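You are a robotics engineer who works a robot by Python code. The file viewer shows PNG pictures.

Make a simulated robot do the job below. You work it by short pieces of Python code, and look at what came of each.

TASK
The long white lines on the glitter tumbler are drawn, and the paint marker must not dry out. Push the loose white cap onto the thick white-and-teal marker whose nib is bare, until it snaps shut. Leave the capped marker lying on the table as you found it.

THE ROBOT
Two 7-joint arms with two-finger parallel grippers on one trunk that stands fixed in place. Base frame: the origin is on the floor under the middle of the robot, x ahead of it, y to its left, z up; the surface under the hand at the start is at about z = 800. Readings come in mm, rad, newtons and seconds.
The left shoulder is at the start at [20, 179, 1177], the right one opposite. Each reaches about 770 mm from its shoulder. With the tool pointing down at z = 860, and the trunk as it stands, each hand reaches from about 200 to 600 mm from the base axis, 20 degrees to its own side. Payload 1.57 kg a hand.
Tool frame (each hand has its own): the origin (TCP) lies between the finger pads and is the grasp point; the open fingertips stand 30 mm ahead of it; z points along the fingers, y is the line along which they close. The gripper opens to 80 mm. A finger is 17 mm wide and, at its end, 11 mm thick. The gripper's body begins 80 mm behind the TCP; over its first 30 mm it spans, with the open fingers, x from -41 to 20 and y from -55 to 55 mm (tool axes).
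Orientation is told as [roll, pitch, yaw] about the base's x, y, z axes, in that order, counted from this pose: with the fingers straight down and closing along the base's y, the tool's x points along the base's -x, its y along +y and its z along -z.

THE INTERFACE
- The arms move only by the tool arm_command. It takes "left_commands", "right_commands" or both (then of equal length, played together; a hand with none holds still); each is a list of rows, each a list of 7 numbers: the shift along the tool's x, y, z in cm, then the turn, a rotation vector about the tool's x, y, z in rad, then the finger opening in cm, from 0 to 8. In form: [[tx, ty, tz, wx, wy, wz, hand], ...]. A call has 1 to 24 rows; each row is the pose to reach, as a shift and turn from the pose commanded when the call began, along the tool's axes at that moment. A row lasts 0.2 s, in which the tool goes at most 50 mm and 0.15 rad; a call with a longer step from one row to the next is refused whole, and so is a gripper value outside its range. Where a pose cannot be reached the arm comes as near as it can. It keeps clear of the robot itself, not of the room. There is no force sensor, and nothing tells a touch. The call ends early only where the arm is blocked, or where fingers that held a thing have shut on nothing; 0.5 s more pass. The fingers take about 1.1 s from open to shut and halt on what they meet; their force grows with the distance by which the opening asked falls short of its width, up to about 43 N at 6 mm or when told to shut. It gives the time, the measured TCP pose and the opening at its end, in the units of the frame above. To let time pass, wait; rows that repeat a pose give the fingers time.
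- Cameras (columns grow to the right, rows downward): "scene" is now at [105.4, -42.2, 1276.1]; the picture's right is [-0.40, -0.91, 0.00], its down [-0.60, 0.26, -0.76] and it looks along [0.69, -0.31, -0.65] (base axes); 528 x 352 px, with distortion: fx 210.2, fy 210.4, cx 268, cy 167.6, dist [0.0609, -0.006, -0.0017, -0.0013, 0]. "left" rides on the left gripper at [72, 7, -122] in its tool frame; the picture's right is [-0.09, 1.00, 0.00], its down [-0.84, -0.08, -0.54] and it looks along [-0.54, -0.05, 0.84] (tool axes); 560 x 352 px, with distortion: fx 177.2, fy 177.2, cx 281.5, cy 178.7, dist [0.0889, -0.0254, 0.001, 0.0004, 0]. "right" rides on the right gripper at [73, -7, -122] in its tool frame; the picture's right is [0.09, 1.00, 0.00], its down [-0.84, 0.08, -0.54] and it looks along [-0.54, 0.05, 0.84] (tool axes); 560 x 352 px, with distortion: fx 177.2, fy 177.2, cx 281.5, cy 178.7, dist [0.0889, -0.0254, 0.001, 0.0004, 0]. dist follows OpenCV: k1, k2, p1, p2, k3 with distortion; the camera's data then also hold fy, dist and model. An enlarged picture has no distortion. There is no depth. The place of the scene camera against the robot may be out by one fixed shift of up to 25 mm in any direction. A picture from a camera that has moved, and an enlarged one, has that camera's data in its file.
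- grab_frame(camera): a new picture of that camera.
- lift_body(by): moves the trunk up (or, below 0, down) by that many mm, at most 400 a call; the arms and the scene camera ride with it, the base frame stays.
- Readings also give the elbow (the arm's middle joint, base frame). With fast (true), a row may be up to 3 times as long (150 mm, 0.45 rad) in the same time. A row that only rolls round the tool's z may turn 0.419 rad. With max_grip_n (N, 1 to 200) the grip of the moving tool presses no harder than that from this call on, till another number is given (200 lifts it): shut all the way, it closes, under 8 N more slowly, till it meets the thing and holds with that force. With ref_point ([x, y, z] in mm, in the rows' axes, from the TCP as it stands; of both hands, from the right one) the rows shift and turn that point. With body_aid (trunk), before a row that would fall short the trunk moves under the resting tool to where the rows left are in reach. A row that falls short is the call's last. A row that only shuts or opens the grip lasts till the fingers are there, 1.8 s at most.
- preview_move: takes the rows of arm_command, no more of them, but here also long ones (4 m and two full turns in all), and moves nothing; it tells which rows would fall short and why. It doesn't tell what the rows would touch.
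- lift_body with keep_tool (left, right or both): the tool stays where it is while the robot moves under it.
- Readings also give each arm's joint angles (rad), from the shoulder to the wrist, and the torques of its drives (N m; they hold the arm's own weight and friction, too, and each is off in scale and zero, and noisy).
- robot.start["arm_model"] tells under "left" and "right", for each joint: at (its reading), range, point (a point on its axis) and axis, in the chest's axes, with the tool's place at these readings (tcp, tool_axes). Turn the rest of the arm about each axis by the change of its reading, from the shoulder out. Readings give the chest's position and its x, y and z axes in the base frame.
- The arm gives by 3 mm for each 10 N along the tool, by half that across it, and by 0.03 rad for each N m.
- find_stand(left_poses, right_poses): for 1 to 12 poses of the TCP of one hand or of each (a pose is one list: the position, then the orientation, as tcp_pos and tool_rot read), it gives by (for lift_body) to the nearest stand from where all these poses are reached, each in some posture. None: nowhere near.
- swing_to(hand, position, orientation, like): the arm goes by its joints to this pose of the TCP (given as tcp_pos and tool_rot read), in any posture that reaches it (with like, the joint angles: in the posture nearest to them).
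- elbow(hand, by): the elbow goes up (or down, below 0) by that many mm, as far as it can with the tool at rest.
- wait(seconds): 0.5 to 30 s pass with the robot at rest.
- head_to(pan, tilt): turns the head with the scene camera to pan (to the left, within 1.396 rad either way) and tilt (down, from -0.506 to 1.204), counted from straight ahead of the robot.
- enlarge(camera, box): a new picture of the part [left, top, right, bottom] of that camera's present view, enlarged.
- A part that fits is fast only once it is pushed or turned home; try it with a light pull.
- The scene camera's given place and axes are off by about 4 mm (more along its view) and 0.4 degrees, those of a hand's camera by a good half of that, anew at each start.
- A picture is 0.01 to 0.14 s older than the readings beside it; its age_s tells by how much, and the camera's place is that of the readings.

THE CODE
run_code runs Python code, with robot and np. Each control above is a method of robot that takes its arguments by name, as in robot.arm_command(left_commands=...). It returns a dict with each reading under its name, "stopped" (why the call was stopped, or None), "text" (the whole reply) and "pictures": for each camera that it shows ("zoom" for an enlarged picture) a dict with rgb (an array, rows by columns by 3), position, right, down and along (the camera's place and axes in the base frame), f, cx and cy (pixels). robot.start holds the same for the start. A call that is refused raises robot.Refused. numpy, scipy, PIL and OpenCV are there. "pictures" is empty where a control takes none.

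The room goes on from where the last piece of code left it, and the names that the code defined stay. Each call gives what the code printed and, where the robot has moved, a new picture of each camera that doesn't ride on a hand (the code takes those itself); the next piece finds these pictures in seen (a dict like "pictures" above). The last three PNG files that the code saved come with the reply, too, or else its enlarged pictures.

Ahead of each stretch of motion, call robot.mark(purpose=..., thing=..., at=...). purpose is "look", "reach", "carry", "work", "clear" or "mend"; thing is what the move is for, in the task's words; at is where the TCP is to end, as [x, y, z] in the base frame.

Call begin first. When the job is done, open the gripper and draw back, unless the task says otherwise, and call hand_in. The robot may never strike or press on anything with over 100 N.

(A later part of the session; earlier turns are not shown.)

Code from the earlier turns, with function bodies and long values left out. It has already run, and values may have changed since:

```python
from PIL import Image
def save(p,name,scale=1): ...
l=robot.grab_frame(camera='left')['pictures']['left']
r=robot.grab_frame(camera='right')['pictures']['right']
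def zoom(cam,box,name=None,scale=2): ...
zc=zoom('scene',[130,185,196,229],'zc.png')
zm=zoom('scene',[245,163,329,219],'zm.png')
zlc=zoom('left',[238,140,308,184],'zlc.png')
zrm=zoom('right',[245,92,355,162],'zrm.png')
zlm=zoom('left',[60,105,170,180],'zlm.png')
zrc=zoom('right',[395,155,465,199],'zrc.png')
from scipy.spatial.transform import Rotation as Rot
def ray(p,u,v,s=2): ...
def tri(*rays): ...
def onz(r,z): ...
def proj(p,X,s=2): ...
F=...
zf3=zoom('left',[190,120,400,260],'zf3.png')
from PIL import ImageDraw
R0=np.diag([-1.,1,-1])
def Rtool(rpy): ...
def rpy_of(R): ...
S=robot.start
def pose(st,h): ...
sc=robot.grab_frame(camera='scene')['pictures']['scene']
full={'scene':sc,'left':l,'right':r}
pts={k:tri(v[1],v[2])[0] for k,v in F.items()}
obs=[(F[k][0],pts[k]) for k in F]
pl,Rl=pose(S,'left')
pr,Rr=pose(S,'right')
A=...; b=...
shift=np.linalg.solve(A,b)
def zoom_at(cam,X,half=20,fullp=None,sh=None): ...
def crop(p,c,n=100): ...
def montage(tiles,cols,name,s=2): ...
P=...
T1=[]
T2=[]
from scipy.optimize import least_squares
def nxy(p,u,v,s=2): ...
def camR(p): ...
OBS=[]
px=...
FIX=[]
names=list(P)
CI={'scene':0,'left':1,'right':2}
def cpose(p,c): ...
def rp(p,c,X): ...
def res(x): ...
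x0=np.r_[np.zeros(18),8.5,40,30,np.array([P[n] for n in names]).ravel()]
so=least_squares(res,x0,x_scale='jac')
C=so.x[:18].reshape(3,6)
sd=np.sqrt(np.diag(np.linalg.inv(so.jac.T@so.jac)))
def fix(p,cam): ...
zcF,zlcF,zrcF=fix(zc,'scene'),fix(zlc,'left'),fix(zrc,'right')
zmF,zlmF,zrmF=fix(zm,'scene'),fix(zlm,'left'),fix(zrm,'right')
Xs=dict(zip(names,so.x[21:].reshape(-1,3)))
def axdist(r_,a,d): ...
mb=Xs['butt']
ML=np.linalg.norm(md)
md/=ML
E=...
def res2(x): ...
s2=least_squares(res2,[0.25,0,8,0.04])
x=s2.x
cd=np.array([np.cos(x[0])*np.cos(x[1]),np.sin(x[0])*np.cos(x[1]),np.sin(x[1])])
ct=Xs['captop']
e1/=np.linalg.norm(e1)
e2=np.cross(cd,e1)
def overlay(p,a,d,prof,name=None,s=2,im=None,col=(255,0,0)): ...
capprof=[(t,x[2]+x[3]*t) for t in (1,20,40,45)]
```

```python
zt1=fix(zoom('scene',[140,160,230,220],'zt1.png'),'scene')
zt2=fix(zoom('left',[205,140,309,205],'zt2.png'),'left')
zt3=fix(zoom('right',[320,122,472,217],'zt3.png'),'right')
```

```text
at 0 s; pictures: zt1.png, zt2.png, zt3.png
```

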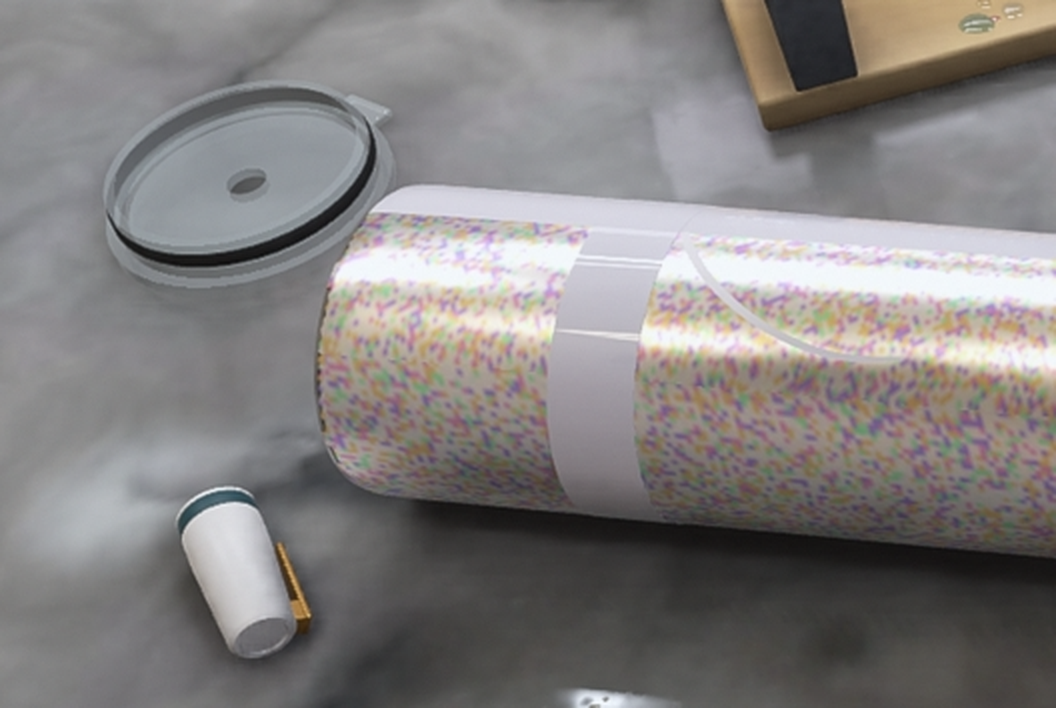

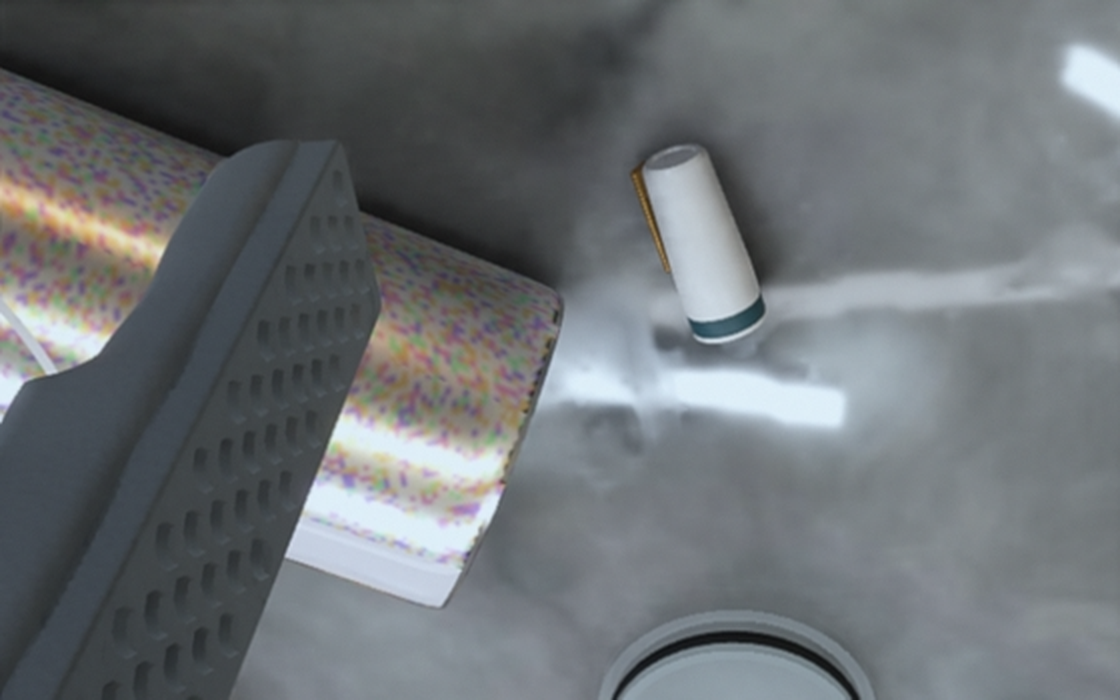

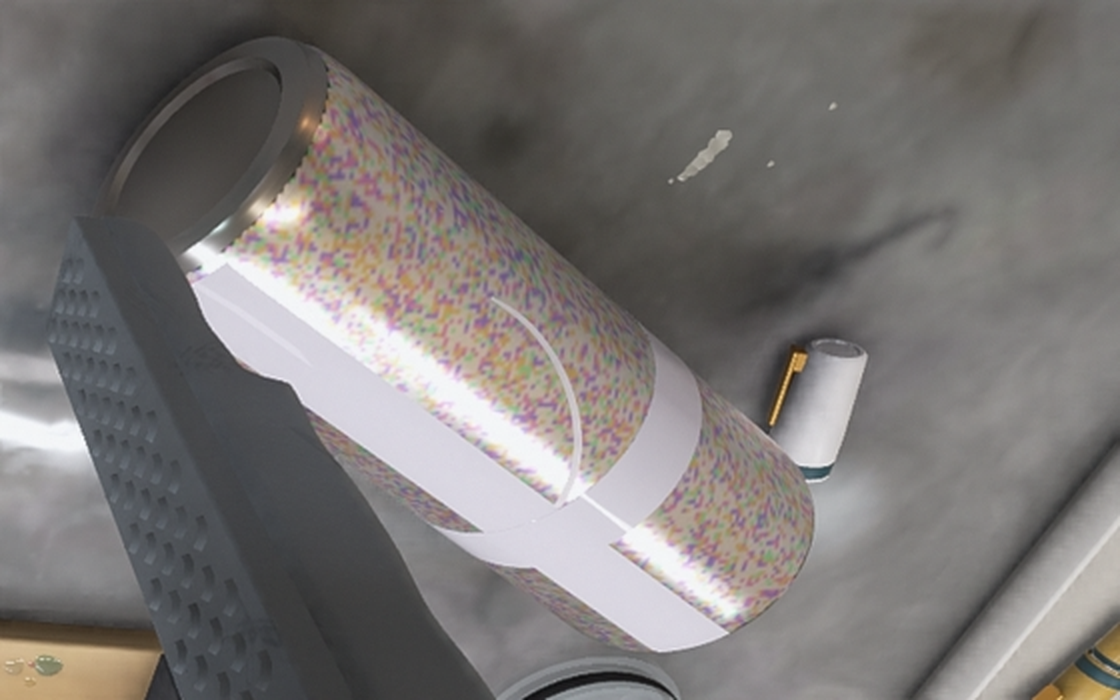

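```python
RIM=[(zt1,[(400,187),(360,222),(328,285),(315,370),(322,440),(345,478)]),(zt2,[(560,298),(562,320),(535,410),(495,520),(448,602)]),(zt3,[(806,478),(814,520),(800,572),(760,613),(700,644)])]
SIDE=[(zt1,[(500,506),(1000,552),(600,200),(1000,228)]),(zt2,[(10,72),(450,250),(300,563)]),(zt3,[(400,118),(620,310),(560,612)])]
def res3(x):
    c=x[:3];d=np.array([np.cos(x[3]),np.sin(x[3]),0]);r_=[]
    for p,L in RIM:
        th=np.linspace(0,2*np.pi,3000);circ=c+x[4]*(np.outer(np.cos(th),np.cross([0,0,1],d))+np.outer(np.sin(th),[0,0,1]))
        uv=proj(p,circ)
        for u,v in L: r_.append(np.min(np.linalg.norm(uv-[u,v],axis=1))/4)
    for p,L in SIDE:
        for u,v in L: r_.append(abs(axdist(ray(p,u,v),c,d)[1])-x[4])
    return r_
s3=least_squares(res3,[600,25,835,1.1,37],x_scale=[1,1,1,.01,1],diff_step=1e-4);print(s3.x,np.degrees(s3.x[3]),s3.fun)
c=s3.x[:3];d=np.array([np.cos(s3.x[3]),np.sin(s3.x[3]),0])
ch=np.array([cd[0],cd[1],0]);ch/=np.linalg.norm(ch)
for th in range(0,360,30):
    X=c+s3.x[4]*(np.cos(np.radians(th))*np.cross([0,0,1],d)+np.sin(np.radians(th))*np.array([0,0,1]))
    print(th,X,np.array([ch,e1])@(X-ct))
# finger thickness profile from left cam
zf3F=fix(zf3,'left')
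for u,v in [(790,132),(830,195),(884,218),(940,295),(1040,420)]:
    o,dd=ray(zf3F,u,v);o=Rl.T@(o-pl);dd=Rl.T@dd
    print([o+dd*(xx-o[0])/dd[0] for xx in (5,8)])
AM=S['arm_model']
def fk(h,q,chest=np.array([-0.7,-0.1,1177.]),allp=False):
    m=AM[h];R=np.eye(3);t=np.zeros(3);ps=[]
    for i in range(7):
        a=np.array(m['axis'][i]);a/=np.linalg.norm(a);p=np.array(m['point'][i])
        ps.append(R@p+t+chest)
        Ri=Rot.from_rotvec(a*(q[i]-m['at'][i])).as_matrix()
        t=R@(p-Ri@p)+t;R=R@Ri
    out=(R@np.array(m['tcp'])+t+chest,R@np.array(m['tool_axes']).T)
    return out+(np.array(ps),) if allp else out
def ik(h,p,R,q0,chest=np.array([-0.7,-0.1,1177.]),w=0.5,marg=0.03):
    rg=np.array(AM[h]['range'])
    def f(q):
        pp,RR=fk(h,q,chest);return np.r_[pp-p,200*Rot.from_matrix(RR@R.T).as_rotvec(),w*(q-q0)]
    s=least_squares(f,np.clip(q0,rg[:,0]+marg+1e-3,rg[:,1]-marg-1e-3),bounds=(rg[:,0]+marg,rg[:,1]-marg))
    return s.x,np.linalg.norm(s.fun[:6])
```

```text
[604.69  22.51 835.22   1.04  37.19] 59.54969250326227 [ 0.24  0.34  0.1   0.35  0.17  0.28  0.28  0.05  0.25  0.96  0.56  0.12
  0.3   0.24  0.39  0.36  0.2   0.23  0.12  1.08  0.31 -0.38  0.39  0.18
  0.04 -1.02]
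0 [572.63  41.35 835.22] [ 16.36 -27.72]
30 [576.93  38.83 853.81] [ 20.12 -30.99]
60 [588.66  31.93 867.42] [ 30.4  -39.91]
90 [604.69  22.51 872.4 ] [ 44.44 -52.09]
120 [620.72  13.08 867.42] [ 58.49 -64.28]
150 [632.45   6.19 853.81] [ 68.77 -73.2 ]
180 [636.75   3.66 835.22] [ 72.53 -76.47]
210 [632.45   6.19 816.62] [ 68.77 -73.2 ]
240 [620.72  13.08 803.01] [ 58.49 -64.28]
270 [604.69  22.51 798.03] [ 44.44 -52.09]
300 [588.66  31.93 803.01] [ 30.4  -39.91]
330 [576.93  38.83 816.62] [ 20.12 -30.99]
[array([ 5.  , 53.2 , 32.65]), array([ 8.  , 51.14, 25.86])]
[array([ 5.  , 52.57,  7.18]), array([ 8.  , 50.54,  1.52])]
[array([ 5.  , 57.85, -1.5 ]), array([ 8.  , 55.58, -6.77])]
[array([  5.  ,  57.45, -22.69]), array([  8.  ,  55.2 , -27.02])]
[array([  5.  ,  57.89, -47.3 ]), array([  8.  ,  55.62, -50.55])]
at 0 s; pictures: none, as the robot has not moved
```

```python
def Rg(yaw,tilt,roll=0,pitch=0):
    # work frame: x = axis of the held thing; tool slanted by tilt so that the fingers point forward
    return (Rot.from_euler('z',yaw,degrees=True)*Rot.from_euler('y',-pitch,degrees=True)*Rot.from_euler('x',roll,degrees=True)*Rot.from_euler('y',-tilt,degrees=True)).as_matrix()@R0
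TZ=798.4
tc=s3.x[:3];td=np.array([np.cos(s3.x[3]),np.sin(s3.x[3]),0]);tr=s3.x[4]
def dtum(X):
    q=X-tc;a=q@td;rr=np.linalg.norm(q-np.outer(a,td),axis=1)-tr;a=np.maximum(a,-205-a)
    return np.where((a<0)&(rr<0),np.maximum(a,rr),np.hypot(np.maximum(a,0),np.maximum(rr,0)))
def fingerpts(gap):
    L=[]
    for z in np.arange(-80,30.1,2):
        th=11.5 if z>7 else 17
        for s in(-1,1):
            for x in np.linspace(-8.5,8.5,5):
                L+= [[x,s*(gap/2+.8),z],[x,s*(gap/2+th+.8),z]]
    return np.array(L)
def grasp_pose(pt,yaw,tilt,clear=1.7):
    R=Rg(yaw,tilt);corner=np.array([pt[0],pt[1],TZ+clear])
    return corner-R@np.array([8.3,0,30]),R
for tilt in (30,35,40,45,50):
    for gap in (28,32):
        p,R=grasp_pose(ct+ch*32.5,10.5,tilt)
        print(tilt,gap,p,round(dtum(p+fingerpts(gap)@R.T).min(),1),ik('left',p,R,np.array(S['left_joint angles'])))
def track(h,q,poses,n=12,chest=np.array([-0.7,-0.1,1177.])):
    worst=0
    for p1,R1 in poses:
        p0,Ra=fk(h,q,chest);w=Rot.from_matrix(R1@Ra.T).as_rotvec()
        for s in np.linspace(0,1,n+1)[1:]:
            q,e=ik(h,p0+(p1-p0)*s,Rot.from_rotvec(w*s).as_matrix()@Ra,q,chest);worst=max(worst,e)
    return q,round(worst,1)
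gl=grasp_pose(ct+ch*32.5,10.5,45);qlg,e=track('left',np.array(S['left_joint angles']),[gl]);print(qlg,e)
for tr_ in (0,20,35):
    gr=grasp_pose(mb+md*42,-33.1,tr_);qrg,e=track('right',np.array(S['right_joint angles']),[gr]);print('tilt',tr_,qrg,e)
    for M in ([470,-100,920],[430,-40,920]):
      for yaw in (30,45,60,75,90):
        M=np.array(M,float);a=np.array([np.cos(np.radians(yaw)),np.sin(np.radians(yaw)),0])
        RR=Rg(yaw,tr_);RL=Rg(yaw-180,45)
        a1=track('right',qrg,[(M-a*48-RR@[0,0,24],RR)],6);a2=track('left',qlg,[(M+a*8-RL@[3,0,25],RL)],6)
        print(M,yaw,a1,a2)
```

```text
30 28 [575.77  70.13 830.23] -2.7 (array([ 1.13,  0.29, -1.4 ,  1.16,  0.68, -1.2 ,  1.17]), np.float64(0.001996041101875233))
30 32 [575.77  70.13 830.23] -4.2 (array([ 1.13,  0.29, -1.4 ,  1.16,  0.68, -1.2 ,  1.17]), np.float64(0.001996041101875233))
35 28 [573.22  69.65 829.44] -2.6 (array([ 1.1 ,  0.32, -1.42,  1.25,  0.56, -1.19,  1.26]), np.float64(0.002373860964524583))
35 32 [573.22  69.65 829.44] -3.9 (array([ 1.1 ,  0.32, -1.42,  1.25,  0.56, -1.19,  1.26]), np.float64(0.002373860964524583))
40 28 [570.74  69.19 828.42] -2.7 (array([ 1.07,  0.34, -1.44,  1.31,  0.43, -1.19,  1.35]), np.float64(0.0028049505462306437))
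40 32 [570.74  69.19 828.42] -4.2 (array([ 1.07,  0.34, -1.44,  1.31,  0.43, -1.19,  1.35]), np.float64(0.0028049505462306437))
45 28 [568.36  68.75 827.18] -2.4 (array([ 1.04,  0.35, -1.47,  1.36,  0.31, -1.19,  1.44]), np.float64(0.0032387584658606153))
45 32 [568.36  68.75 827.18] -4.0 (array([ 1.04,  0.35, -1.47,  1.36,  0.31, -1.19,  1.44]), np.float64(0.0032387584658606153))
50 28 [566.1   68.33 825.74] -2.5 (array([ 1.02,  0.36, -1.5 ,  1.39,  0.18, -1.19,  1.53]), np.float64(0.0036605893261021038))
50 32 [566.1   68.33 825.74] -4.0 (array([ 1.02,  0.36, -1.5 ,  1.39,  0.18, -1.19,  1.53]), np.float64(0.0036605893261021038))
[ 1.03  0.35 -1.44  1.36  0.29 -1.19  1.43] 0.0
tilt 0 [ 1.03  0.67 -1.11  1.26 -2.    1.53 -2.07] 0.0
[ 470. -100.  920.] 30 (array([ 1.22,  0.62, -1.16,  1.69, -1.83,  1.79, -2.68]), np.float64(0.0)) (array([ 1.43, -0.2 , -1.46,  0.2 ,  2.04, -1.74, -2.13]), np.float64(51.8))
[ 470. -100.  920.] 45 (array([ 1.29,  0.66, -1.26,  1.66, -1.78,  1.73, -2.97]), np.float64(0.0)) (array([ 1.41, -0.17, -1.4 ,  0.2 ,  2.05, -1.68, -1.96]), np.float64(26.1))
[ 470. -100.  920.] 60 (array([ 1.79,  0.66, -1.95,  1.78, -1.57,  1.3 , -2.97]), np.float64(35.9)) (array([ 1.34, -0.04, -1.24,  0.43,  1.95, -1.57, -1.68]), np.float64(0.0))
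[ 470. -100.  920.] 75 (array([ 2.15,  0.45, -2.5 ,  1.93, -1.57,  0.81, -2.97]), np.float64(68.6)) (array([ 1.26,  0.25, -1.29,  1.03,  1.94, -1.25, -1.22]), np.float64(0.0))
[ 470. -100.  920.] 90 (array([ 2.15,  0.43, -2.54,  1.99, -1.8 ,  0.76, -2.97]), np.float64(93.1)) (array([ 1.25,  0.41, -1.37,  1.36,  1.82, -0.98, -0.82]), np.float64(0.0))
[430. -40. 920.] 30 (array([ 1.21,  0.52, -1.19,  1.83, -1.83,  1.83, -2.45]), np.float64(0.0)) (array([ 1.4 , -0.13, -1.42,  0.2 ,  1.98, -1.9 , -2.2 ]), np.float64(13.8))
[430. -40. 920.] 45 (array([ 1.23,  0.54, -1.21,  1.8 , -1.82,  1.81, -2.75]), np.float64(0.0)) (array([ 1.32,  0.12, -1.29,  0.66,  1.99, -1.73, -1.81]), np.float64(0.0))
[430. -40. 920.] 60 (array([ 1.62,  0.59, -1.71,  1.79, -1.57,  1.45, -2.97]), np.float64(5.3)) (array([ 1.26,  0.36, -1.3 ,  1.08,  2.02, -1.46, -1.46]), np.float64(0.0))
[430. -40. 920.] 75 (array([ 1.89,  0.52, -2.06,  1.91, -1.57,  1.18, -2.97]), np.float64(43.1)) (array([ 1.24,  0.54, -1.35,  1.39,  1.99, -1.18, -1.16]), np.float64(0.0))
[430. -40. 920.] 90 (array([ 2.21,  0.27, -2.54,  2.03, -1.63,  0.67, -2.97]), np.float64(71.0)) (array([ 1.26,  0.67, -1.44,  1.65,  1.86, -0.91, -0.8 ]), np.float64(0.0))
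tilt 20 [ 0.93  0.78 -1.16  1.65 -2.36  1.47 -1.75] 0.0
[ 470. -100.  920.] 30 (array([ 1.12,  0.87, -1.15,  2.04, -1.98,  1.46, -2.59]), np.float64(0.0)) (array([ 1.43, -0.2 , -1.46,  0.2 ,  2.04, -1.74, -2.13]), np.float64(51.8))
[ 470. -100.  920.] 45 (array([ 1.13,  0.91, -1.14,  1.95, -1.86,  1.39, -2.97]), np.float64(0.0)) (array([ 1.41, -0.17, -1.4 ,  0.2 ,  2.05, -1.68, -1.96]), np.float64(26.1))
[ 470. -100.  920.] 60 (array([ 2.11,  0.76, -2.43,  1.98, -1.57,  0.65, -2.97]), np.float64(32.9)) (array([ 1.34, -0.04, -1.24,  0.43,  1.95, -1.57, -1.68]), np.float64(0.0))
[ 470. -100.  920.] 75 (array([ 2.14,  0.69, -2.54,  2.02, -1.75,  0.53, -2.97]), np.float64(67.6)) (array([ 1.26,  0.25, -1.29,  1.03,  1.94, -1.25, -1.22]), np.float64(0.0))
[ 470. -100.  920.] 90 (array([ 2.11,  0.67, -2.54,  2.02, -1.96,  0.5 , -2.97]), np.float64(100.6)) (array([ 1.25,  0.41, -1.37,  1.36,  1.82, -0.98, -0.82]), np.float64(0.0))
[430. -40. 920.] 30 (array([ 1.12,  0.73, -1.2 ,  2.17, -2.07,  1.56, -2.34]), np.float64(0.0)) (array([ 1.4 , -0.13, -1.42,  0.2 ,  1.98, -1.9 , -2.2 ]), np.float64(13.8))
[430. -40. 920.] 45 (array([ 1.13,  0.8 , -1.19,  2.11, -1.95,  1.46, -2.71]), np.float64(0.0)) (array([ 1.32,  0.12, -1.29,  0.66,  1.99, -1.73, -1.81]), np.float64(0.0))
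[430. -40. 920.] 60 (array([ 1.88,  0.79, -2.09,  2.02, -1.57,  0.87, -2.97]), np.float64(4.5)) (array([ 1.26,  0.36, -1.3 ,  1.08,  2.02, -1.46, -1.46]), np.float64(0.0))
[430. -40. 920.] 75 (array([ 2.18,  0.56, -2.54,  2.08, -1.61,  0.48, -2.97]), np.float64(41.6)) (array([ 1.24,  0.54, -1.35,  1.39,  1.99, -1.18, -1.16]), np.float64(0.0))
[430. -40. 920.] 90 (array([ 2.15,  0.55, -2.54,  2.09, -1.83,  0.45, -2.97]), np.float64(73.8)) (array([ 1.26,  0.67, -1.44,  1.65,  1.86, -0.91, -0.8 ]), np.float64(0.0))
tilt 35 [ 0.85  0.79 -1.23  1.82 -2.71  1.49 -1.55] 0.0
[ 470. -100.  920.] 30 (array([ 1.05,  1.06, -1.23,  2.22, -2.19,  1.13, -2.48]), np.float64(0.0)) (array([ 1.43, -0.2 , -1.46,  0.2 ,  2.04, -1.74, -2.13]), np.float64(51.8))
[ 470. -100.  920.] 45 (array([ 1.08,  1.11, -1.22,  2.08, -1.9 ,  0.99, -2.96]), np.float64(0.0)) (array([ 1.41, -0.17, -1.4 ,  0.2 ,  2.05, -1.68, -1.96]), np.float64(26.1))
[ 470. -100.  920.] 60 (array([ 2.11,  0.91, -2.54,  2.04, -1.72,  0.36, -2.97]), np.float64(30.3)) (array([ 1.34, -0.04, -1.24,  0.43,  1.95, -1.57, -1.68]), np.float64(0.0))
[ 470. -100.  920.] 75 (array([ 2.07,  0.87, -2.54,  2.03, -1.91,  0.31, -2.97]), np.float64(69.6)) (array([ 1.26,  0.25, -1.29,  1.03,  1.94, -1.25, -1.22]), np.float64(0.0))
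[ 470. -100.  920.] 90 (array([ 2.02,  0.84, -2.54,  1.99, -2.11,  0.22, -2.97]), np.float64(106.5)) (array([ 1.25,  0.41, -1.37,  1.36,  1.82, -0.98, -0.82]), np.float64(0.0))
[430. -40. 920.] 30 (array([ 1.05,  0.9 , -1.27,  2.36, -2.35,  1.32, -2.24]), np.float64(0.0)) (array([ 1.4 , -0.13, -1.42,  0.2 ,  1.98, -1.9 , -2.2 ]), np.float64(13.8))
[430. -40. 920.] 45 (array([ 1.08,  1.01, -1.27,  2.27, -2.11,  1.09, -2.66]), np.float64(0.0)) (array([ 1.32,  0.12, -1.29,  0.66,  1.99, -1.73, -1.81]), np.float64(0.0))
[430. -40. 920.] 60 (array([ 2.13,  0.8 , -2.54,  2.12, -1.61,  0.32, -2.97]), np.float64(2.0)) (array([ 1.26,  0.36, -1.3 ,  1.08,  2.02, -1.46, -1.46]), np.float64(0.0))
[430. -40. 920.] 75 (array([ 2.1 ,  0.77, -2.54,  2.11, -1.8 ,  0.28, -2.97]), np.float64(41.1)) (array([ 1.24,  0.54, -1.35,  1.39,  1.99, -1.18, -1.16]), np.float64(0.0))
[430. -40. 920.] 90 (array([ 2.06,  0.73, -2.54,  2.08, -1.99,  0.24, -2.97]), np.float64(78.4)) (array([ 1.26,  0.67, -1.44,  1.65,  1.86, -0.91, -0.8 ]), np.float64(0.0))
at 0 s; pictures: none, as the robot has not moved
```

```python
za=fix(zoom('scene',[250,95,340,155]),'scene')
zb=fix(zoom('left',[300,135,420,210]),'left')
zb2=fix(zoom('scene',[0,140,96,204]),'scene')
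def drawf(p,p0,R_,name,gap=81.6):
    im=Image.fromarray(np.clip((p['rgb']/255.)**0.7*255,0,255).astype(np.uint8));im=im.resize((im.width*2,im.height*2),Image.LANCZOS);D=ImageDraw.Draw(im)
    for s in(-1,1):
        for z,th in((30,11),(6,11.5),(-2,17),(-30,17)):
            for x,t in((8.3,0),(8.3,th),(-8.3,th),(-8.3,0)):
                u,v=proj(p,p0+R_@[x,s*(gap/2+t),z]);D.rectangle([u-1,v-1,u+1,v+1],fill=(255,0,0) if x>0 else (255,255,0))
    im.save(name)
drawf(za,pr,Rr,'a.png');drawf(zb,pl,Rl,'b.png');drawf(zb2,pl,Rl,'c.png')
```

```text
at 0 s; pictures: a.png, b.png, c.png
```

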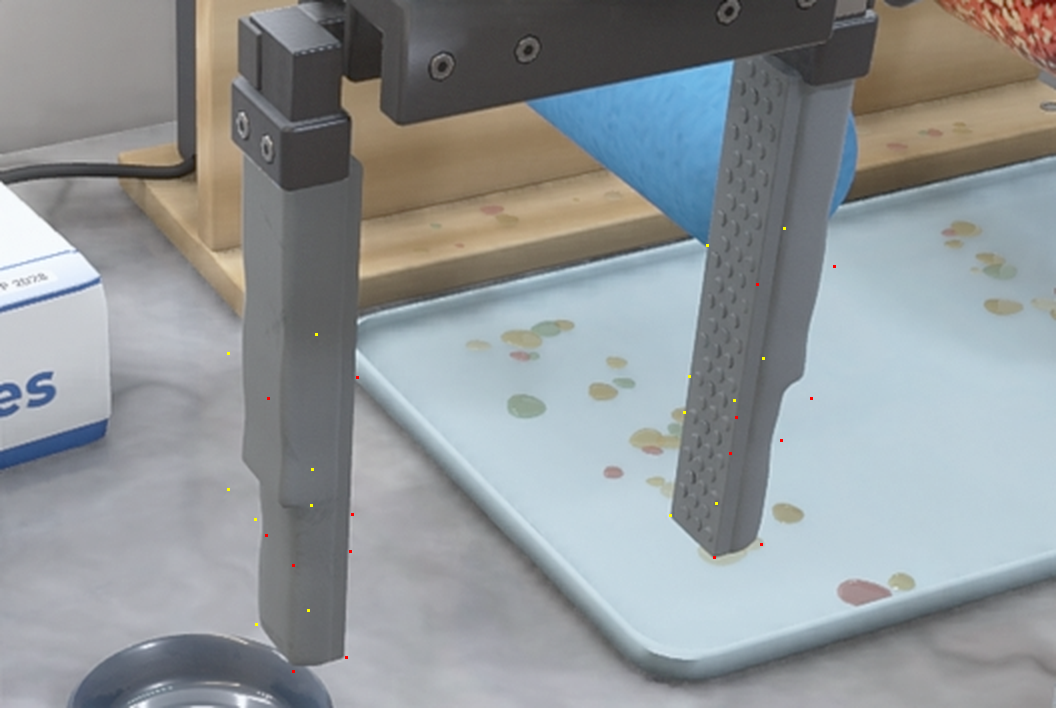

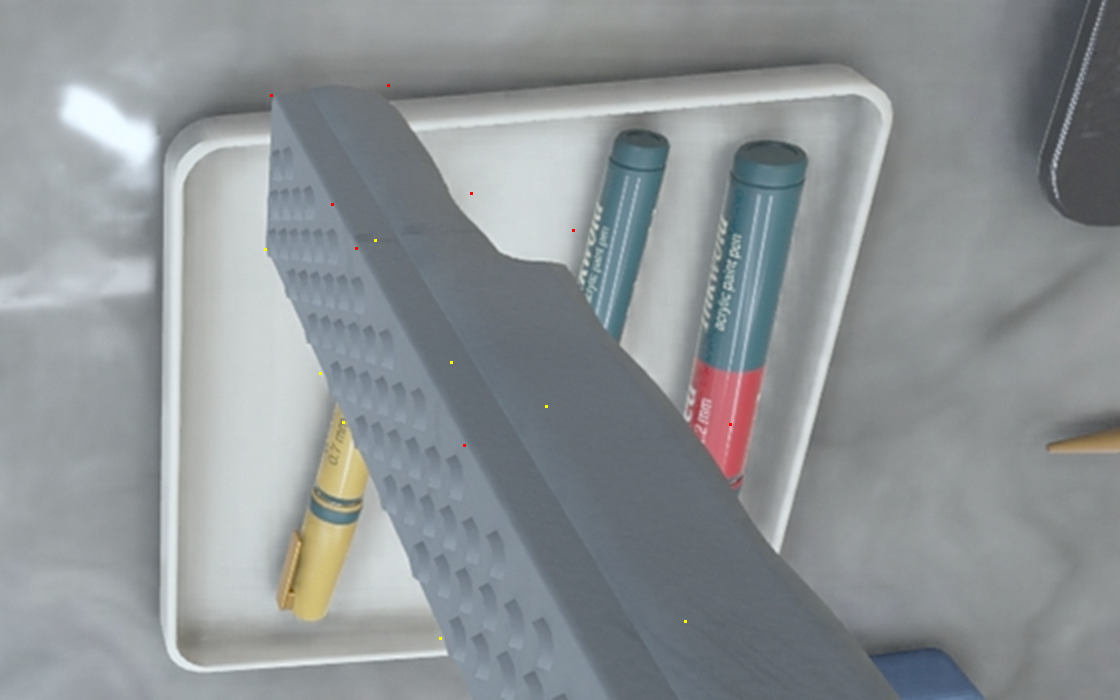

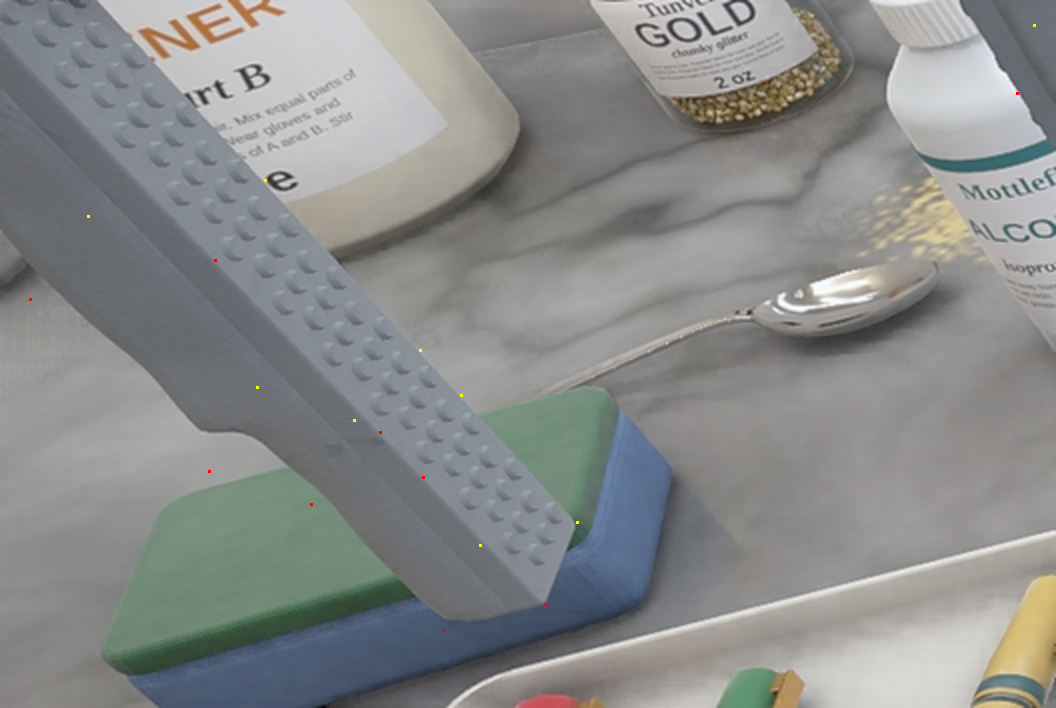

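```python
def fingerpts(gap,sides=(-1,1),step=1.):
    L=[]
    for z in np.arange(-80,30.1,step):
        th=np.interp(z,[-80,-6,30],[17,15.7,11])
        for s in sides:
            for x in np.linspace(-8.4,8.4,9):
                L+= [[x,s*(gap/2),z],[x*0.9,s*(gap/2+th+.8),z]]
    return np.array(L)
def dcap(X):
    q=X-ct;t=q@cd;rr=np.linalg.norm(q-np.outer(t,cd),axis=1)-(7.3+0.042*np.clip(t,0,41.5));a=np.maximum(-t,t-41.5)
    d1=np.where((a<0)&(rr<0),np.maximum(a,rr),np.hypot(np.maximum(a,0),np.maximum(rr,0)))
    d2=np.sqrt(np.maximum(np.maximum(2-t,t-27),0)**2+np.maximum(-10.3-q@e1,0)**2+np.maximum(q@e1+7,0)**2+np.maximum(q@e2+2.4,0)**2)
    return np.minimum(d1,d2)
for tilt in (40,45):
  for dy in (0,-5,-10):
    for off in (0,1.5):
      for gap in (26,28):
        p,R=grasp_pose(ct+ch*33+e1*off,10.5+dy,tilt)
        print(tilt,dy,off,gap,'tumbler',round(dtum(p+fingerpts(gap)@R.T).min(),1),'cap',[round(dcap(p+fingerpts(gap,(s,))@R.T).min(),1) for s in(-1,1)])
for tr_ in (15,25):
    gr=grasp_pose(mb+md*42,-33.1,tr_);qrg,e=track('right',np.array(S['right_joint angles']),[gr])
    for M in ([400,-40,900],[400,-10,900],[420,0,900]):
      for yaw in (45,55):
        M=np.array(M,float);a=np.array([np.cos(np.radians(yaw)),np.sin(np.radians(yaw)),0])
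        RR=Rg(yaw,tr_);RL=Rg(yaw-180,42)
        a1=track('right',qrg,[(M-a*48-RR@[0,0,24],RR)],6);a2=track('left',qlg,[(M+a*50-RL@[3,0,25],RL)],6)
        print(tr_,M,yaw,a1,a2)
```

```text
40 0 0 26 tumbler -1.2 cap [np.float64(2.9), np.float64(4.0)]
40 0 0 28 tumbler -1.9 cap [np.float64(3.9), np.float64(5.0)]
40 0 1.5 26 tumbler -0.2 cap [np.float64(1.7), np.float64(5.5)]
40 0 1.5 28 tumbler -0.9 cap [np.float64(2.5), np.float64(6.5)]
40 -5 0 26 tumbler -0.2 cap [np.float64(2.3), np.float64(3.3)]
40 -5 0 28 tumbler -1.0 cap [np.float64(3.3), np.float64(4.3)]
40 -5 1.5 26 tumbler 1.1 cap [np.float64(0.8), np.float64(4.8)]
40 -5 1.5 28 tumbler 0.1 cap [np.float64(1.8), np.float64(5.8)]
40 -10 0 26 tumbler 0.8 cap [np.float64(1.7), np.float64(2.6)]
40 -10 0 28 tumbler 0.0 cap [np.float64(2.7), np.float64(3.6)]
40 -10 1.5 26 tumbler 2.2 cap [np.float64(0.3), np.float64(4.1)]
40 -10 1.5 28 tumbler 1.2 cap [np.float64(1.2), np.float64(5.1)]
45 0 0 26 tumbler -1.2 cap [np.float64(2.7), np.float64(4.0)]
45 0 0 28 tumbler -1.9 cap [np.float64(3.7), np.float64(5.0)]
45 0 1.5 26 tumbler -0.1 cap [np.float64(1.3), np.float64(5.5)]
45 0 1.5 28 tumbler -0.8 cap [np.float64(2.2), np.float64(6.5)]
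45 -5 0 26 tumbler -0.2 cap [np.float64(2.2), np.float64(3.3)]
45 -5 0 28 tumbler -0.7 cap [np.float64(3.2), np.float64(4.3)]
45 -5 1.5 26 tumbler 1.1 cap [np.float64(0.7), np.float64(4.8)]
45 -5 1.5 28 tumbler 0.2 cap [np.float64(1.7), np.float64(5.8)]
45 -10 0 26 tumbler 1.2 cap [np.float64(1.6), np.float64(2.6)]
45 -10 0 28 tumbler 0.3 cap [np.float64(2.6), np.float64(3.6)]
45 -10 1.5 26 tumbler 2.7 cap [np.float64(0.1), np.float64(4.1)]
45 -10 1.5 28 tumbler 1.7 cap [np.float64(1.1), np.float64(5.1)]
15 [400. -40. 900.] 45 (array([ 1.1 ,  0.78, -1.22,  2.16, -1.97,  1.53, -2.64]), np.float64(0.0)) (array([ 1.3 ,  0.22, -1.33,  0.77,  1.97, -1.69, -1.81]), np.float64(0.0))
15 [400. -40. 900.] 55 (array([ 1.11,  0.8 , -1.21,  2.11, -1.9 ,  1.49, -2.88]), np.float64(0.0)) (array([ 1.26,  0.4 , -1.34,  1.07,  2.  , -1.52, -1.58]), np.float64(0.0))
15 [400. -10. 900.] 45 (array([ 1.12,  0.67, -1.24,  2.13, -2.  ,  1.56, -2.58]), np.float64(0.0)) (array([ 1.29,  0.3 , -1.33,  0.81,  1.97, -1.71, -1.84]), np.float64(0.0))
15 [400. -10. 900.] 55 (array([ 1.13,  0.7 , -1.24,  2.08, -1.93,  1.51, -2.81]), np.float64(0.0)) (array([ 1.25,  0.47, -1.33,  1.09,  2.01, -1.54, -1.62]), np.float64(0.0))
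15 [420.   0. 900.] 45 (array([ 1.14,  0.62, -1.25,  2.03, -1.99,  1.55, -2.62]), np.float64(0.0)) (array([ 1.33,  0.18, -1.32,  0.52,  1.94, -1.79, -1.99]), np.float64(0.0))
15 [420.   0. 900.] 55 (array([ 1.15,  0.65, -1.24,  1.99, -1.93,  1.51, -2.85]), np.float64(0.0)) (array([ 1.27,  0.4 , -1.31,  0.91,  1.99, -1.61, -1.71]), np.float64(0.0))
25 [400. -40. 900.] 45 (array([ 1.06,  0.92, -1.25,  2.28, -2.08,  1.31, -2.62]), np.float64(0.0)) (array([ 1.3 ,  0.22, -1.33,  0.77,  1.97, -1.69, -1.81]), np.float64(0.0))
25 [400. -40. 900.] 55 (array([ 1.07,  0.95, -1.24,  2.2 , -1.95,  1.25, -2.89]), np.float64(0.0)) (array([ 1.26,  0.4 , -1.34,  1.07,  2.  , -1.52, -1.58]), np.float64(0.0))
25 [400. -10. 900.] 45 (array([ 1.07,  0.8 , -1.27,  2.26, -2.12,  1.36, -2.55]), np.float64(0.0)) (array([ 1.29,  0.3 , -1.33,  0.81,  1.97, -1.71, -1.84]), np.float64(0.0))
25 [400. -10. 900.] 55 (array([ 1.09,  0.84, -1.26,  2.19, -2.  ,  1.29, -2.81]), np.float64(0.0)) (array([ 1.25,  0.47, -1.33,  1.09,  2.01, -1.54, -1.62]), np.float64(0.0))
25 [420.   0. 900.] 45 (array([ 1.09,  0.75, -1.27,  2.17, -2.11,  1.36, -2.58]), np.float64(0.0)) (array([ 1.33,  0.18, -1.32,  0.52,  1.94, -1.79, -1.99]), np.float64(0.0))
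25 [420.   0. 900.] 55 (array([ 1.11,  0.78, -1.26,  2.1 , -1.99,  1.29, -2.84]), np.float64(0.0)) (array([ 1.27,  0.4 , -1.31,  0.91,  1.99, -1.61, -1.71]), np.float64(0.0))
at 0 s; pictures: none, as the robot has not moved
```

```python
CMD={h:[*pose(S,h),80.] for h in('left','right')}
def mj(s): return s*s*(3-2*s)
def path(h,p1,R1,g1,n,via=None,start=None,rs=(0,1),gs=(0,0.8)):
    p0,Ra,g0=start or CMD[h];w=Rot.from_matrix(R1@Ra.T).as_rotvec();out=[]
    cps=[p0]+[np.array(v,float) for v in (via or [])]+[np.array(p1,float)]
    for i in range(1,n+1):
        u=i/n;s=mj(u);b=list(cps)
        while len(b)>1: b=[(1-s)*b[k]+s*b[k+1] for k in range(len(b)-1)]
        sr=mj(np.clip((u-rs[0])/(rs[1]-rs[0]),0,1));sg=np.clip((u-gs[0])/(gs[1]-gs[0]),0,1)
        out.append([b[0],Rot.from_rotvec(w*sr).as_matrix()@Ra,g0+(g1-g0)*sg])
    return out
def rows(h,P_):
    p0,Ra,_=CMD[h]
    return [[*map(float,Ra.T@(p-p0)/10),*map(float,Rot.from_matrix(Ra.T@R).as_rotvec()),float(g/10)] for p,R,g in P_]
LOG=[]
def go(left=None,right=None,preview=False,**kw):
    a={}
    if left: a['left_commands']=rows('left',left)
    if right: a['right_commands']=rows('right',right)
    if preview:
        r_=robot.preview_move(**a);print(r_['text']);return r_
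    global ST
    ST=robot.arm_command(**a,**kw)
    if left: CMD['left']=list(left[-1])
    if right: CMD['right']=list(right[-1])
    print('stopped',ST['stopped']);print(ST['text'])
    for h in('left','right'):
        p,R=pose(ST,h);print(h,'err',p-CMD[h][0],np.degrees(Rot.from_matrix(R@CMD[h][1].T).as_rotvec()))
    LOG.append((ST,{h:list(CMD[h]) for h in CMD}))
    return ST
gl=grasp_pose(ct+ch*32.5+e1*1.5,0.5,45)
gr=grasp_pose(mb+md*40,-33.1,25)
prel=gl[0]-gl[1][:,2]*38+[0,0,4];prer=gr[0]-gr[1][:,2]*32
PL=path('left',prel,gl[1],28,11,via=[prel-gl[1][:,2]*70]);PR=path('right',prer,gr[1],36,11,via=[prer-gr[1][:,2]*50])
print([round(dtum(p+fingerpts(g)@R.T).min()) for p,R,g in PL],[round(dtum(p+fingerpts(g)@R.T).min()) for p,R,g in PR])
M=np.array([390,-20,905.]);yaw=52;a=np.array([np.cos(np.radians(yaw)),np.sin(np.radians(yaw)),0]);RR=Rg(yaw,25);RL=Rg(yaw-180,45)
PL2=path('left',M+a*55-RL@[3,0,25],RL,0,8,start=[*gl,0],via=[gl[0]+[-60,10,100]]);PR2=path('right',M-a*50-RR@[0,0,25],RR,0,8,start=[*gr,0],via=[gr[0]+[0,0,90]])
go(PL+[[*gl,28]]+PL2+[[M+a*0-RL@[3,0,25],RL,0]],PR+[[*gr,36]]+PR2+[PR2[-1]],preview=True)
```

```text
[202, 183, 156, 125, 95, 68, 45, 29, 18, 10, 8] [139, 124, 103, 81, 62, 50, 47, 46, 46, 45, 45]
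every row is in reach
at 0 s; pictures: scene
```

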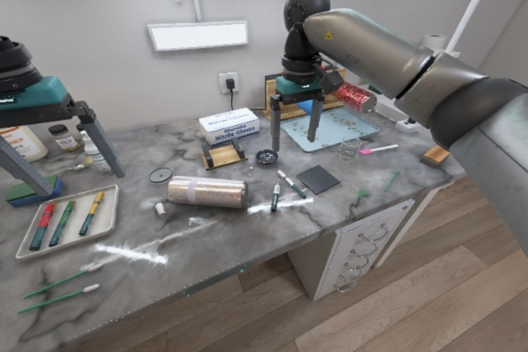

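```python
robot.mark(purpose='reach',thing='loose white cap (left hand) and thick bare-nib marker (right hand)',at=[float(v) for v in gl[0]])
go(PL,PR)
def snap():
    for c_ in('scene','left','right'): full[c_]=robot.grab_frame(camera=c_)['pictures'][c_]
def look(cam,X,half,name=None):
    fp=fix(full[cam],cam);u,v=proj(fp,X,1);H,W=fp['rgb'].shape[:2];hw=half*W/H
    l_=int(np.clip(u-hw,0,W-2*hw-1));t_=int(np.clip(v-half,0,H-2*half-1))
    return fix(zoom(cam,[l_,t_,int(l_+2*hw),int(t_+2*half)],name),cam)
snap()
capprof=[(1,7.2),(27,8.6),(41.3,8.8)];mprof=[(0.5,7.6),(58.2,8.2),(92.5,8.3),(107,6.4),(120,2.1)]
a1=look('left',ct+cd*22,55);a2=look('right',mb+md*55,75)
overlay(a1,ct,cd,capprof,'a1.png');overlay(a2,mb,md,mprof,'a2.png');
```

```text
stopped None
t: 2.5
left_tcp_pos: [539.7, 71.7, 857.9]
left_tool_rot: [0.003, -0.785, 0.006]
left_finger_gap: 27.6
left_joint angles: [1.121, 0.522, -1.541, 1.644, 0.384, -1.168, 1.388]
left_joint torques: [13.5, 0.03, 4.17, 0.62, -0.5, 0.02, 0.01]
left_elbow: [256.9, 300.0, 1060.0]
right_tcp_pos: [459.3, -220.6, 860.3]
right_tool_rot: [-0.002, -0.434, -0.576]
right_finger_gap: 36.6
right_joint angles: [1.03, 0.836, -1.3, 1.833, -2.384, 1.517, -1.588]
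right_joint torques: [10.64, 1.81, 3.79, 0.87, -0.48, 0.12, -0.01]
right_elbow: [208.8, -375.6, 1070.1]
left joints allow a turn about the tool's z of: [5.236, -2.793]
right joints allow a turn about the tool's z of: [5.061, -1.571]
trunk travel left (down, up): [-230.0, 340.0]
chest position: [-0.7, -0.2, 1176.9]
chest axes: [[1.0, 0.0, 0.0], [0.0, 1.0, 0.0001], [0.0, -0.0001, 1.0]]
head pan, tilt: [-0.417, 0.712]
left err [-1.26 -0.96 -0.15] [ 0.12  0.02 -0.03]
right err [1.01 1.36 0.5 ] [-0.01  0.17  0.05]
at 3 s; pictures: scene, a1.png, a2.png
```

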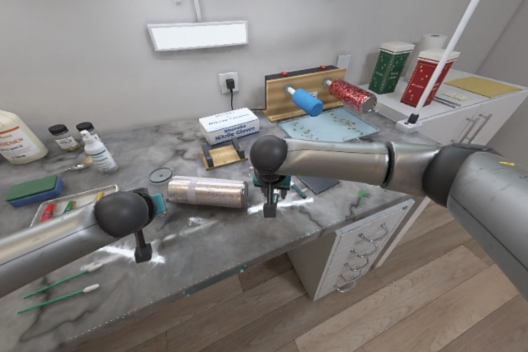

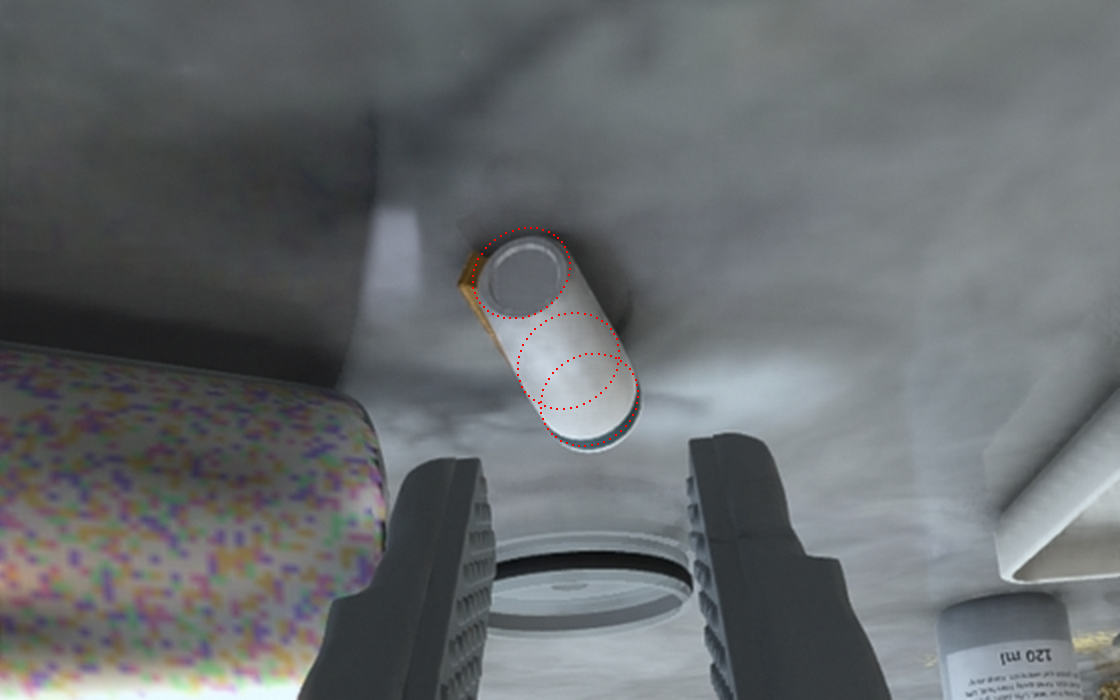

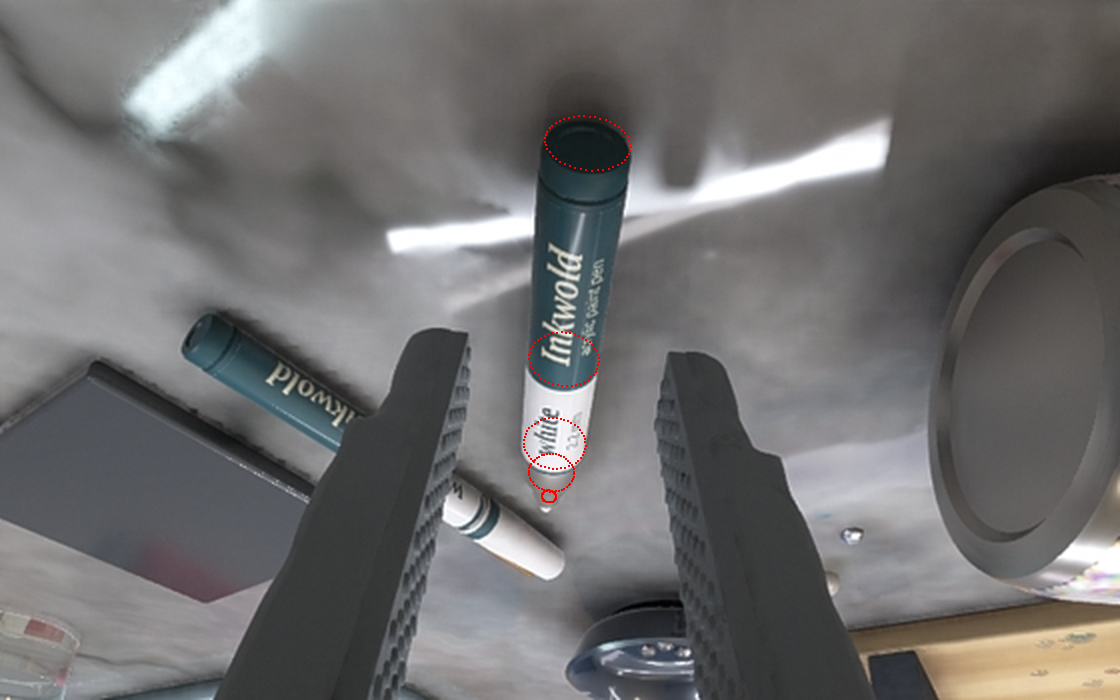

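```python
for h,p0 in(('left',l),('right',r)):
    for st,pic in((S,p0),(S,S['pictures'][h]),(ST,full[h])):
        p,R=pose(st,h);print(h,R.T@(pic['position']-p),np.degrees(Rot.from_matrix(R.T@camR(pic)).as_rotvec()))
    print(' vs cmd',CMD[h][1].T@(full[h]['position']-CMD[h][0]),np.degrees(Rot.from_matrix(CMD[h][1].T@camR(full[h])).as_rotvec()))
def rawlook(cam,X,half=29,n=100):
    fp=fix(full[cam],cam);u,v=proj(fp,X,1);H,W=fp['rgb'].shape[:2];hw=half*W/H
    l_=int(np.clip(u-hw,0,W-2*hw-1));t_=int(np.clip(v-half,0,H-2*half-1))
    p=zoom(cam,[l_,t_,int(l_+2*hw),int(t_+2*half)]);return crop(p,proj(fix(p,cam),X,1),n)
L3=[('left','captop'),('left','lid'),('left','spot'),('right','nib'),('right','butt'),('right','steel')]
T3=[rawlook(c_,Xs[n],29,150) for c_,n in L3]
for t in T3: t['rgb']=np.clip((t['rgb']/255.)**0.75*255,0,255).astype(np.uint8)
montage(T3,3,'m3.png')
a3=look('left',ct+cd*18,25,'a3.png')
im=overlay(a1,tc,td,[(0,tr)],'a4.png')
```

```text
left [  73.06    5.4  -121.25] [-24.67 -27.18  92.35]
left [  73.06    5.4  -121.25] [-24.67 -27.18  92.35]
left [  71.44    5.88 -120.85] [-24.84 -27.09  92.41]
 vs cmd [  72.39    4.94 -121.68] [-24.85 -27.05  92.54]
right [  71.63   -6.83 -121.43] [-26.64 -24.35  82.19]
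right [  71.63   -6.83 -121.43] [-26.64 -24.35  82.19]
right [  70.43   -8.29 -121.13] [-26.44 -24.27  82.31]
 vs cmd [  69.83   -6.56 -121.72] [-26.3  -24.18  82.23]
at 3 s; pictures: m3.png, a3.png, a4.png
```

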